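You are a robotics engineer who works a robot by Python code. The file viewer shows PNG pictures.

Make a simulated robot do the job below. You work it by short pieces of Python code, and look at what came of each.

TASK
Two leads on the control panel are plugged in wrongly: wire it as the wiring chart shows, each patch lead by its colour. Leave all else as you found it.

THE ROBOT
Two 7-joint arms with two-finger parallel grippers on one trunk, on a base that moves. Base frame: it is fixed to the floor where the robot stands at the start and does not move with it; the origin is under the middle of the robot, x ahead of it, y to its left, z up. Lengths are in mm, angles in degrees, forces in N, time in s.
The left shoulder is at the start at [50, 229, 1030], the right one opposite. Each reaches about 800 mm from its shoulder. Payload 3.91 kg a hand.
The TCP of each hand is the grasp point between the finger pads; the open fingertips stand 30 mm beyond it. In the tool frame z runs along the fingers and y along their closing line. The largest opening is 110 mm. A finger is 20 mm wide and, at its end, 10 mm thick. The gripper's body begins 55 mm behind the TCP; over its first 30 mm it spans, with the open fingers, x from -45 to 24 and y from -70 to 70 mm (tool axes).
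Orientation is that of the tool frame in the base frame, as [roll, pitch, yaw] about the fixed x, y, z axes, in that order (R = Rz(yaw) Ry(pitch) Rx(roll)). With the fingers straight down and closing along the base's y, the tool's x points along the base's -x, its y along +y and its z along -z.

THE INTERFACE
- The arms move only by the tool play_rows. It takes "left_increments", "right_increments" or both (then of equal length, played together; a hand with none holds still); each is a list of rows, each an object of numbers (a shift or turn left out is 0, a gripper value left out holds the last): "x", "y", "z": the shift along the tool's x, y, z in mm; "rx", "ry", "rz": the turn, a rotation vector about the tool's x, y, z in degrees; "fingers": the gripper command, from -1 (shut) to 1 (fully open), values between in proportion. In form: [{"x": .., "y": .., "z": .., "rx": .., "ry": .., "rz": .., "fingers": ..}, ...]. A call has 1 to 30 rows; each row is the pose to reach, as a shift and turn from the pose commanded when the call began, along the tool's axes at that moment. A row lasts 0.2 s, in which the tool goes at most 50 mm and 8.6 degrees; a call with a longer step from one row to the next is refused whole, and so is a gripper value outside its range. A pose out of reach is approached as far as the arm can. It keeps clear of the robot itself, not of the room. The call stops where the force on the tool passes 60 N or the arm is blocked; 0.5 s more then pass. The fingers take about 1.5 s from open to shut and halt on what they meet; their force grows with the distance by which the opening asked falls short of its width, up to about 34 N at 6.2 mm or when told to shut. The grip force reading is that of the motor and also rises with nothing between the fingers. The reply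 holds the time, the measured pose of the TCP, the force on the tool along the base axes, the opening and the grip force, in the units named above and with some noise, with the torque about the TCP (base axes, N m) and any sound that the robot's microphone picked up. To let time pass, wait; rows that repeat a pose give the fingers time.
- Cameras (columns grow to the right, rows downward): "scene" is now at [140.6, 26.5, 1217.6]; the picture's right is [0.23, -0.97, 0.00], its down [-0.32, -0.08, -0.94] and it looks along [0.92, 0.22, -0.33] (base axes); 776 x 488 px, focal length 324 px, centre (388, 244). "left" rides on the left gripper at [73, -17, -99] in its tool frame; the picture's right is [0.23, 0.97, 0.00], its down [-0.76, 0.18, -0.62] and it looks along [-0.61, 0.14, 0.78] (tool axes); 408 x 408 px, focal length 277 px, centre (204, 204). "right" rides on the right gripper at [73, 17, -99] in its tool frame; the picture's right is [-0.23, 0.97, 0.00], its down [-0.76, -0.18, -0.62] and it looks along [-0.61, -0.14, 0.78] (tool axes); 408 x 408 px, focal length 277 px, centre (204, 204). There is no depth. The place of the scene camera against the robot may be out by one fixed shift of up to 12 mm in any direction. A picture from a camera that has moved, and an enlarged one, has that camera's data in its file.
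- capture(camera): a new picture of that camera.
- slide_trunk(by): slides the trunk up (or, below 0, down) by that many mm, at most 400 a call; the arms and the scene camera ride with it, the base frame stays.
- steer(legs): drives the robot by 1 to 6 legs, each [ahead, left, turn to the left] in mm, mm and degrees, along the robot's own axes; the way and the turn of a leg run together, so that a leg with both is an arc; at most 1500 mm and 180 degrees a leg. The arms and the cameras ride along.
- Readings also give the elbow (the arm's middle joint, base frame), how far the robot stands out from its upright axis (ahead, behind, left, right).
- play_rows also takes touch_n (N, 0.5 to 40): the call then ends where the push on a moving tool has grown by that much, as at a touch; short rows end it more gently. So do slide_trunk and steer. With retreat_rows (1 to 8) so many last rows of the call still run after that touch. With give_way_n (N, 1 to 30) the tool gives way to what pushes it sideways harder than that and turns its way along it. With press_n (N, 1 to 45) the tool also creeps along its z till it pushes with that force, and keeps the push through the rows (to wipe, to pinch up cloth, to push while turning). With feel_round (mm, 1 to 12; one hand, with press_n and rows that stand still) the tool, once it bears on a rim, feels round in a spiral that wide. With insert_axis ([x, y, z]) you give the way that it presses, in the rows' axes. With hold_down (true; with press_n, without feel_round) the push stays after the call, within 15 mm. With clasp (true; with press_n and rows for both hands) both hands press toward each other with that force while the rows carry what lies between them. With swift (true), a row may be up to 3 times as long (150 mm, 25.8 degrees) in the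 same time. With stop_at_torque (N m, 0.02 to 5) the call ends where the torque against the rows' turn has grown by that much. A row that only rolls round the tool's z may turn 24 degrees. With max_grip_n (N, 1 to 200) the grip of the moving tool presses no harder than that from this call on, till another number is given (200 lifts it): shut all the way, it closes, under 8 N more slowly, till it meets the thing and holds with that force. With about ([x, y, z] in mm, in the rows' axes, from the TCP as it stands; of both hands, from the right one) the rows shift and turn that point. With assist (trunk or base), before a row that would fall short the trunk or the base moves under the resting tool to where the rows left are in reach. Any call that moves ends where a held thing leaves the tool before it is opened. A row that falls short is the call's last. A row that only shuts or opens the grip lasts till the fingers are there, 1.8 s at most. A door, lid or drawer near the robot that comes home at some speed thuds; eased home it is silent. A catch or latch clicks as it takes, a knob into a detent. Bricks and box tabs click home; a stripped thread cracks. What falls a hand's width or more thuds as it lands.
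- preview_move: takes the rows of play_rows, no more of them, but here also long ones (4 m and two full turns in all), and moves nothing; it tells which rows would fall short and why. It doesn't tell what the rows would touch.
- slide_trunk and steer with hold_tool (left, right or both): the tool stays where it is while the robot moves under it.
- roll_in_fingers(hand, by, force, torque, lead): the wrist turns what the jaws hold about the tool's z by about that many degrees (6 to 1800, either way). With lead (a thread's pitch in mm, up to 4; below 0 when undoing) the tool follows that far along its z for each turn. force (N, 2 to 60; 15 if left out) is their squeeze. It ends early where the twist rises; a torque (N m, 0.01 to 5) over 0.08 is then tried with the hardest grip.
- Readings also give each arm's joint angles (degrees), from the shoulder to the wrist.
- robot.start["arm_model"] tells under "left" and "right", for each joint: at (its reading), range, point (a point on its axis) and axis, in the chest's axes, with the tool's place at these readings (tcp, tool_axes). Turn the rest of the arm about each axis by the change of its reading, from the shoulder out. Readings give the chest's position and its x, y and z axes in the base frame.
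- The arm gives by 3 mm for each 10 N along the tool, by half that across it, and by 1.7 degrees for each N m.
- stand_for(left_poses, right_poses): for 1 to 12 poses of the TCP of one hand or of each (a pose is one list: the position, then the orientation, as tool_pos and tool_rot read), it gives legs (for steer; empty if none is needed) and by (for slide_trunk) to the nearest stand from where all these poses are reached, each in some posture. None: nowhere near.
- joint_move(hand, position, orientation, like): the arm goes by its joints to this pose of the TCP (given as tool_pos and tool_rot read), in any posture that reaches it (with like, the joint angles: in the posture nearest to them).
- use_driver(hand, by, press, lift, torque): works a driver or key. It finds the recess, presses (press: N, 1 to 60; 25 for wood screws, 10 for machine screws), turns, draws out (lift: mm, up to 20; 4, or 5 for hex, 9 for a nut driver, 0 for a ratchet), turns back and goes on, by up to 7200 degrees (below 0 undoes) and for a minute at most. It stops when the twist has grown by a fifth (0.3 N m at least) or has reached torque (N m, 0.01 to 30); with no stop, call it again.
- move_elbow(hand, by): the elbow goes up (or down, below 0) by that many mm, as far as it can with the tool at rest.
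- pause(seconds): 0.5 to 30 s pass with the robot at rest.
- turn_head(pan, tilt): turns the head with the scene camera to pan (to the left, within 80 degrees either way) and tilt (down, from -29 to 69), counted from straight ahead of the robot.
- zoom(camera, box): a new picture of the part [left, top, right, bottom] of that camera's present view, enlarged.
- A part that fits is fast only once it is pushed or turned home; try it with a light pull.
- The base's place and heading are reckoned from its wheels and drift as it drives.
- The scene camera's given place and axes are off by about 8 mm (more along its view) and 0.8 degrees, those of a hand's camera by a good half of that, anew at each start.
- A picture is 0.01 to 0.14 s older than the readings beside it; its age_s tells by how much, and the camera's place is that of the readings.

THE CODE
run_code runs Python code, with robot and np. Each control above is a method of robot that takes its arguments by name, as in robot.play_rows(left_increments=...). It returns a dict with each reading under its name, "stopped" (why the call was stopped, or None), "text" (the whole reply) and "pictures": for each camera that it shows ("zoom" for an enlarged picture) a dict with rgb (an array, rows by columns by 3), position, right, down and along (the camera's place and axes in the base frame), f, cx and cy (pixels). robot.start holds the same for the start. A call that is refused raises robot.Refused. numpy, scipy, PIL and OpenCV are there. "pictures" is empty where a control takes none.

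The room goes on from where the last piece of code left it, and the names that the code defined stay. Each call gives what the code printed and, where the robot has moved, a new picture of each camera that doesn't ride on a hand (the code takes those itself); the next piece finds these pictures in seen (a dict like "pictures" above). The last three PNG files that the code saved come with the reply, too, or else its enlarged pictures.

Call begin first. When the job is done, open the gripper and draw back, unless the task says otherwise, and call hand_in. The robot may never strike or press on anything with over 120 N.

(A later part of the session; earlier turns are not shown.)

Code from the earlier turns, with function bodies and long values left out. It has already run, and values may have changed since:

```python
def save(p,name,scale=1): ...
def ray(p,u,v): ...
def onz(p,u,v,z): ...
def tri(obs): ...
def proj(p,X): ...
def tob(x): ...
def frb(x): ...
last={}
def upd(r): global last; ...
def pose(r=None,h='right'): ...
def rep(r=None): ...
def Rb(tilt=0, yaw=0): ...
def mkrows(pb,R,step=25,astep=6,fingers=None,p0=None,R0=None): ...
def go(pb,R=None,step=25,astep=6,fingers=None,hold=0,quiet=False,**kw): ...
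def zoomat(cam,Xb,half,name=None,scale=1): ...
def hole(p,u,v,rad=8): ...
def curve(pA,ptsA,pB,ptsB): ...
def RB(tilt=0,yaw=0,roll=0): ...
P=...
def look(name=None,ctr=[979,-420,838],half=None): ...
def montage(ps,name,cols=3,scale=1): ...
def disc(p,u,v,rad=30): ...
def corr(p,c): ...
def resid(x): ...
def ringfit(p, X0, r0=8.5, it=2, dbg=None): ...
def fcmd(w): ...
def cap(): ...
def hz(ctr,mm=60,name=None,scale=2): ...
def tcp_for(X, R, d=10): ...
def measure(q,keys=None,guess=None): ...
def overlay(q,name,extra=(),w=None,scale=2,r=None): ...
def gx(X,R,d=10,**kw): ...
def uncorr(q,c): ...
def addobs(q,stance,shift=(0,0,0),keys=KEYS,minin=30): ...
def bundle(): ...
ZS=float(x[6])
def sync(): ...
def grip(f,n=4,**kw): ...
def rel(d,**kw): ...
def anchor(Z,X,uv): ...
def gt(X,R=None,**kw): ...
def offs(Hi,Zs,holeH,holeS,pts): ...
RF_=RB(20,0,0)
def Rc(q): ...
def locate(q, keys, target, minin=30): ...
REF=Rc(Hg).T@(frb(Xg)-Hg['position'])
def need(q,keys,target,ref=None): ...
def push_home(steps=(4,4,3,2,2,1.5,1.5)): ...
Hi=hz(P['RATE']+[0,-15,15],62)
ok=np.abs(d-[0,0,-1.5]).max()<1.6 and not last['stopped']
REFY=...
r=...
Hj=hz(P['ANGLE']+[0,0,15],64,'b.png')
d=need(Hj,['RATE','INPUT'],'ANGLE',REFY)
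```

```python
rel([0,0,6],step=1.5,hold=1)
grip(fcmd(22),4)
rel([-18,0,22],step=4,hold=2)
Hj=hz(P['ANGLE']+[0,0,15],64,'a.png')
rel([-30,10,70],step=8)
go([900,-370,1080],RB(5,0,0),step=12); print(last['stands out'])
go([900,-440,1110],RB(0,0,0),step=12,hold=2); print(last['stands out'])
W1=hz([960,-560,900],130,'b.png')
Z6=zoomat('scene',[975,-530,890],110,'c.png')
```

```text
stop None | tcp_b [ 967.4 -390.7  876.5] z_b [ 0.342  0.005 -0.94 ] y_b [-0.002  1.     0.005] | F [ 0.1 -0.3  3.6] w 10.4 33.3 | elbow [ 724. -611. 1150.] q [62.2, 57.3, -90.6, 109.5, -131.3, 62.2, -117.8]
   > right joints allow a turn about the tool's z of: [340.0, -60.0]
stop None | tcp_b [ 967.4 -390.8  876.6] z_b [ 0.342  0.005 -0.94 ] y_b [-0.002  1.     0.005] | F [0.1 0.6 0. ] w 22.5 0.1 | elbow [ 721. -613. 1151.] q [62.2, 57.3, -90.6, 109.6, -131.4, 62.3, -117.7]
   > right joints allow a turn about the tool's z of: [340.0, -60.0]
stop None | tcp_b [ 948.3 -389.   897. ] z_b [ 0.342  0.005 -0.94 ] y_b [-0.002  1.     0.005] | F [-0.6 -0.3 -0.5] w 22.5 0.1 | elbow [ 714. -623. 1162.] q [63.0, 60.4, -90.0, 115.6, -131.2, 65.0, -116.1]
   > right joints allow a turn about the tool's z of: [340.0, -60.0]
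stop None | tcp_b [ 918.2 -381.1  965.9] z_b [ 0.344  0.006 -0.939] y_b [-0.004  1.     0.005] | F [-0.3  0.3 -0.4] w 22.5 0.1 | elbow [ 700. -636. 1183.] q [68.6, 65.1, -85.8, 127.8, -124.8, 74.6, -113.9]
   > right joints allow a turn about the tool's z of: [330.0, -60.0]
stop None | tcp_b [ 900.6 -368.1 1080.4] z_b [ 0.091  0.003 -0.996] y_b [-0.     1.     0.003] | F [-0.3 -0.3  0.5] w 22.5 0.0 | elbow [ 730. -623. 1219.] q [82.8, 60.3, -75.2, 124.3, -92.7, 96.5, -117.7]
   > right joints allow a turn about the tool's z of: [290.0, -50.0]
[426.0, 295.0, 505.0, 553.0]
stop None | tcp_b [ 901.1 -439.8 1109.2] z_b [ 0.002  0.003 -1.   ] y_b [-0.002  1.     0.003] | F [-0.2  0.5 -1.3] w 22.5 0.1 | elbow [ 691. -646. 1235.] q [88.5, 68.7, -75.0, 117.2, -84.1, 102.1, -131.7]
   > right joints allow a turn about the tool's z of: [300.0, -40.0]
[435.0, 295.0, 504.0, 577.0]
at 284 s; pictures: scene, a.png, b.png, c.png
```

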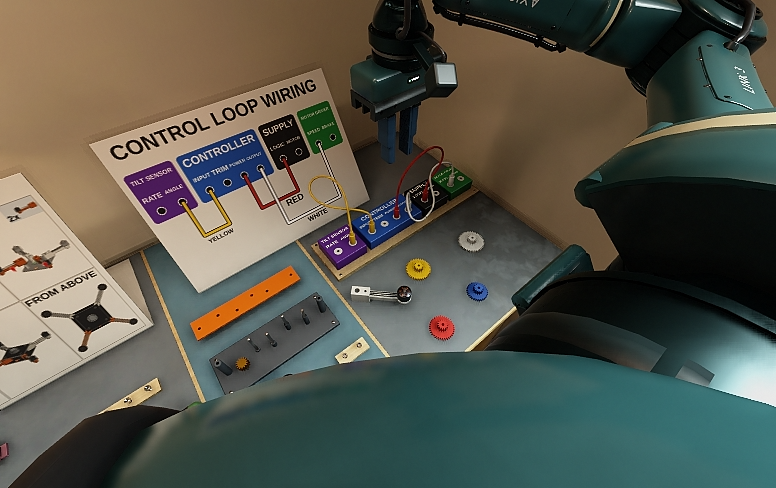

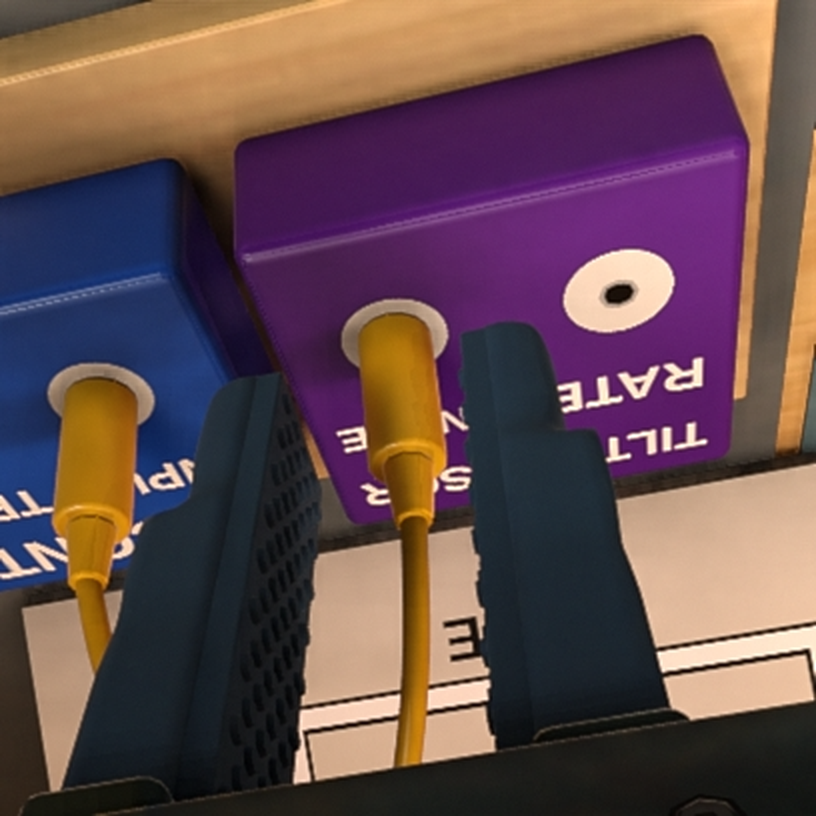

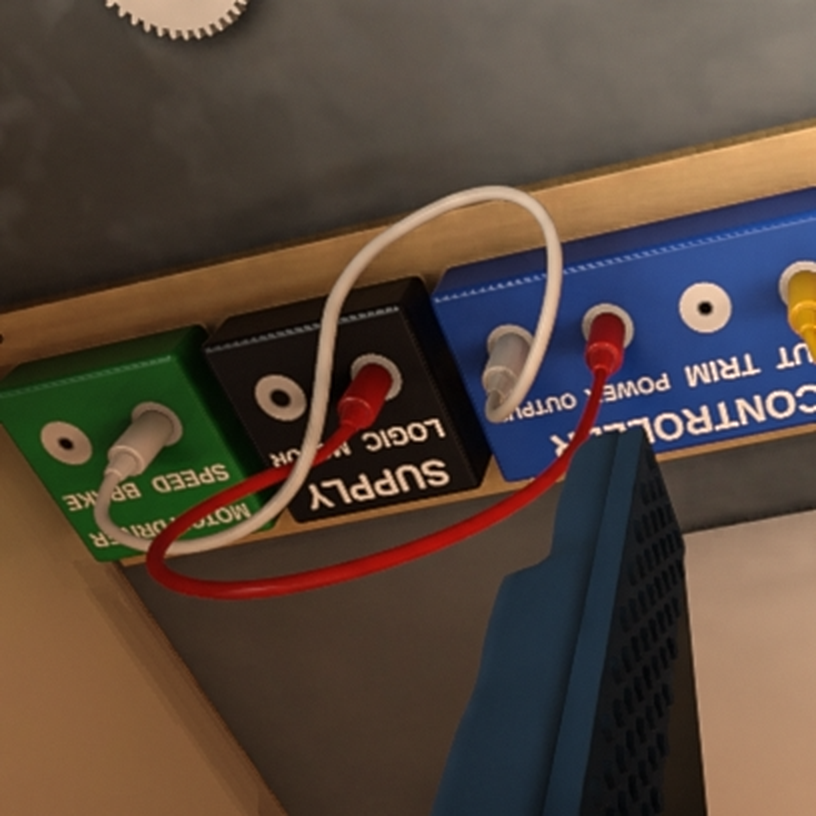

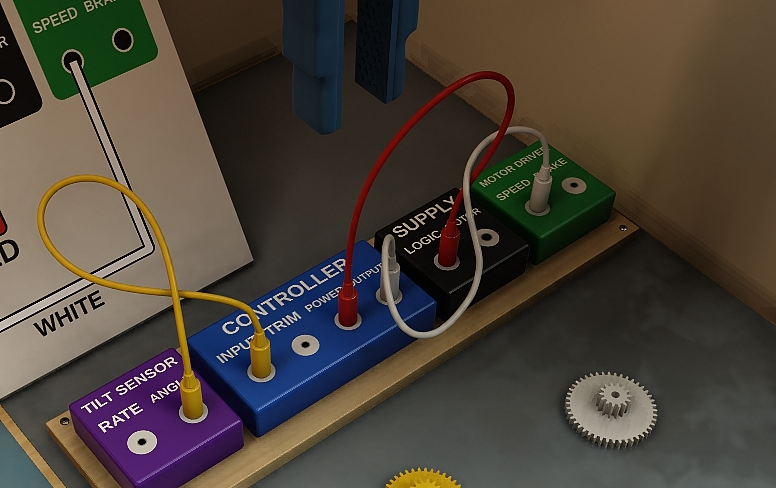

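```python
Xt=tob(onz(W1,705/2,308/2,ZS)); Zq=anchor(Z6,Xt,(305,345)); print(Xt)
redZ=[(349,285),(351,240),(362,195),(385,150),(415,112),(450,85),(480,75),(503,80),(511,100),(506,130),(492,158),(474,182),(460,203),(452,225)]
print(curve(W1,np.array([(598,395),(570,455),(500,515),(400,558),(300,587),(230,591),(170,578),(155,555),(175,520),(230,492),(290,468),(340,437)])/2,Zq,redZ))
print('white',curve(W1,np.array([(500,415),(540,340),(553,250),(500,193),(420,215),(350,275),(325,340),(315,430),(285,500),(220,540),(130,540)])/2,Zq,[(390,255),(387,238),(385,270),(390,310),(410,332),(430,334),(455,318),(473,290),(477,255),(470,220),(465,185),(475,155),(500,134),(525,129),(543,142),(546,165)]))
for nm,a,b in [('POWER',(602,375),(349,285)),('OUTPUT',(497,397),(391,255)),('LOGIC',(350,428),(452,224)),('SPEED',(115,474),(545,168))]:
    X,res=tri([(W1,a[0]/2,a[1]/2),(Zq,*b)]); print(nm,tob(X).round(1),res)
```

```text
[ 972.76807926 -473.71768363  841.37433994]
[[ 965. -501.  907.]
 [ 959. -502.  952.]
 [1103. -620.  718.]
 [ 953. -534.  997.]
 [ 952. -557. 1003.]
 [ 951. -575. 1000.]
 [ 966. -616.  961.]
 [ 957. -611.  965.]
 [ 935. -583.  990.]
 [ 908. -536. 1040.]
 [ 899. -514. 1056.]
 [ 967. -588.  893.]]
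white [[ 977. -541.  880.]
 [ 940. -508.  920.]
 [ 930. -507.  880.]
 [ 913. -518.  872.]
 [ 912. -540.  880.]
 [ 878. -499. 1036.]
 [ 894. -517. 1017.]
 [1072. -732.  637.]
 [1061. -710.  736.]
 [ 983. -631.  912.]
 [ 990. -679.  884.]]
POWER [ 975.3 -508.4  869. ] [0.9 0.9]
OUTPUT [ 973.6 -541.4  874.5] [0.5 0.5]
LOGIC [ 977.1 -596.5  865.6] [1. 1.]
SPEED [ 971.4 -674.3  874.8] [2.9 2.9]
at 284 s; pictures: none, as the robot has not moved
```

```python
go([930,-450,1090],RB(12,-12,0),step=12,hold=3); print(last['stands out'])
W2=hz([972,-600,860],100,'a.png')
zoomat('scene',[972,-590,860],48,'b.png')
zoomat('scene',[974,-430,860],55,'c.png');
```

```text
stop None | tcp_b [ 932.3 -447.5 1089.6] z_b [ 0.202 -0.042 -0.979] y_b [ 0.204  0.979 -0.   ] | F [ 0.3  0.2 -0.3] w 22.5 0.0 | elbow [ 686. -650. 1225.] q [85.3, 70.5, -76.1, 119.8, -96.9, 93.2, -120.5]
   > right joints allow a turn about the tool's z of: [290.0, -50.0]
[452.0, 295.0, 504.0, 580.0]
at 286 s; pictures: scene, a.png, b.png, c.png
```

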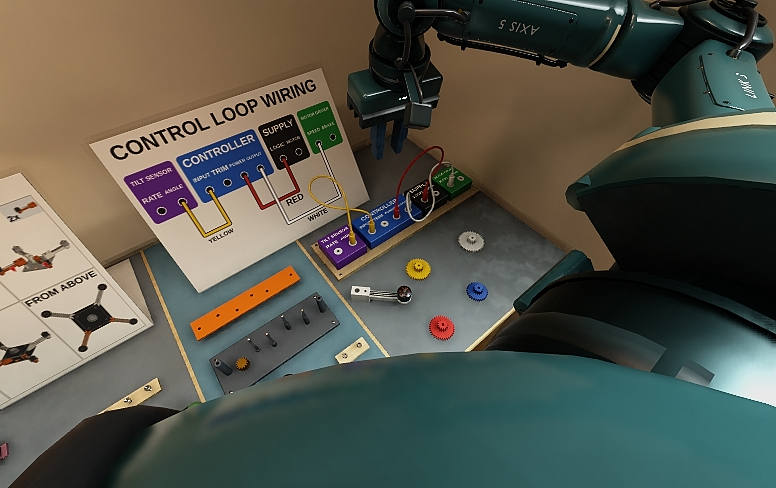

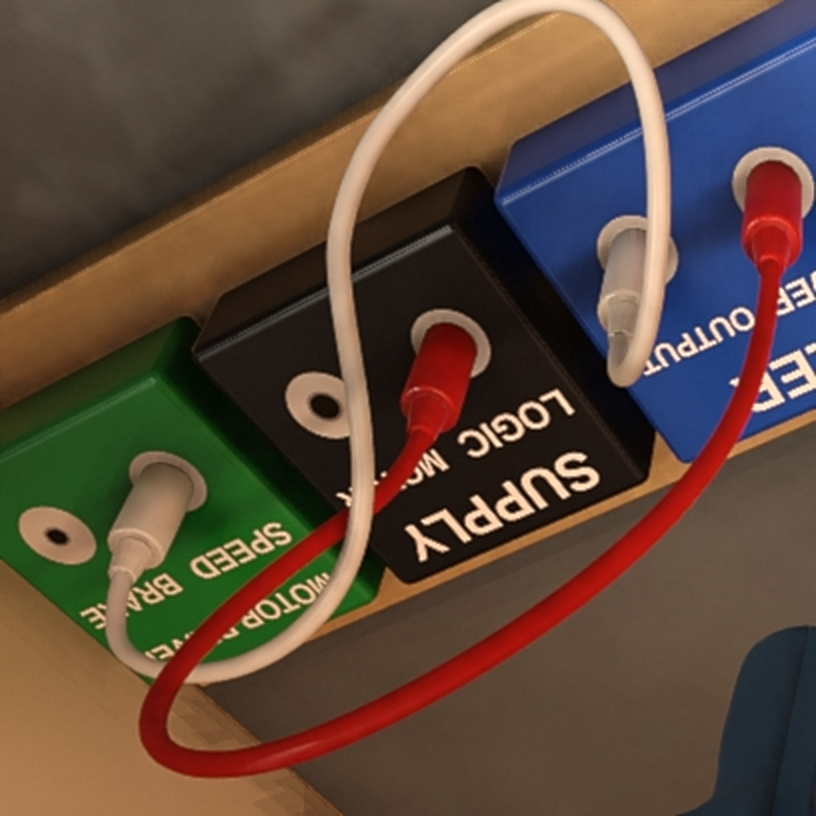

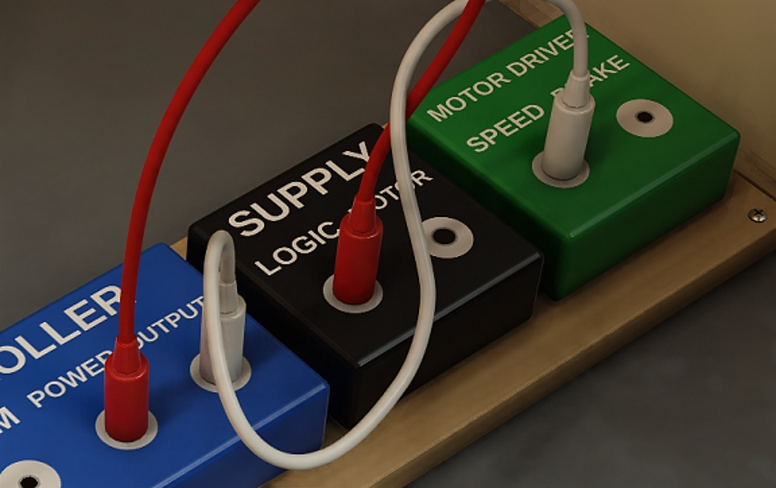

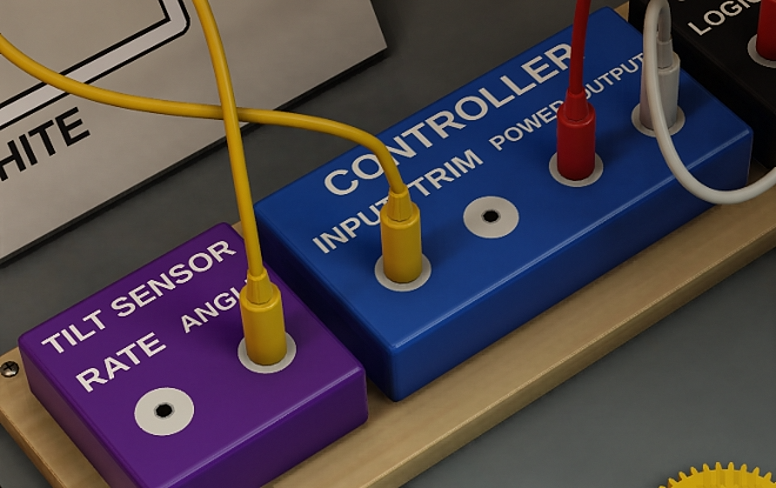

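```python
go([950,-330,1160],RB(0,0,0),step=15,fingers=1.0,hold=2); print(last['stands out'])
r=upd(robot.steer(legs=[[-200,20,0]])); rep()
r=upd(robot.turn_head(pan=-22,tilt=42))
upd(robot.pause(seconds=3))
zoomat('scene',[1030,-440,920],120,'a.png');
```

```text
stop None | tcp_b [ 951.1 -329.3 1158.6] z_b [-0.003  0.    -1.   ] y_b [ 0.003  1.    -0.   ] | F [0.4 0.  0. ] w 110.0 0.1 | elbow [ 790. -572. 1278.] q [101.2, 45.3, -82.1, 104.2, -78.1, 103.4, -119.7]
   > right joints allow a turn about the tool's z of: [310.0, -50.0]
[483.0, 295.0, 503.0, 500.0]
stop None | tcp_b [ 750.2 -305.3 1159.1] z_b [-0.002  0.002 -1.   ] y_b [0.003 1.    0.002] | F [ 0.4 -0.1  0.4] w 110.0 0.0 | elbow [ 590. -547. 1274.] q [101.1, 45.4, -82.1, 104.3, -78.2, 103.4, -119.7]
at 295 s; pictures: scene, a.png
```

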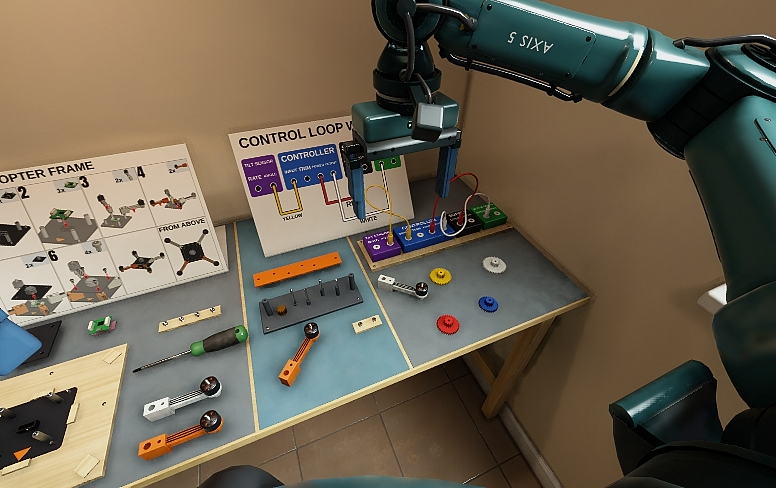

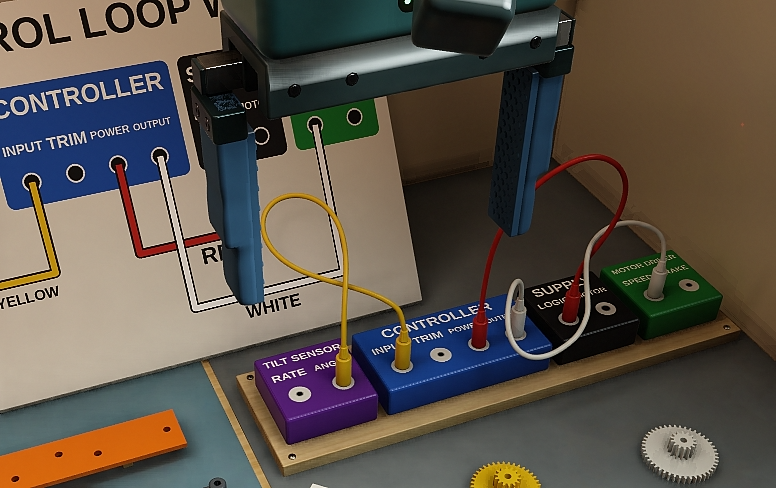

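Request:
hand_in()

```text
Handed in.
```

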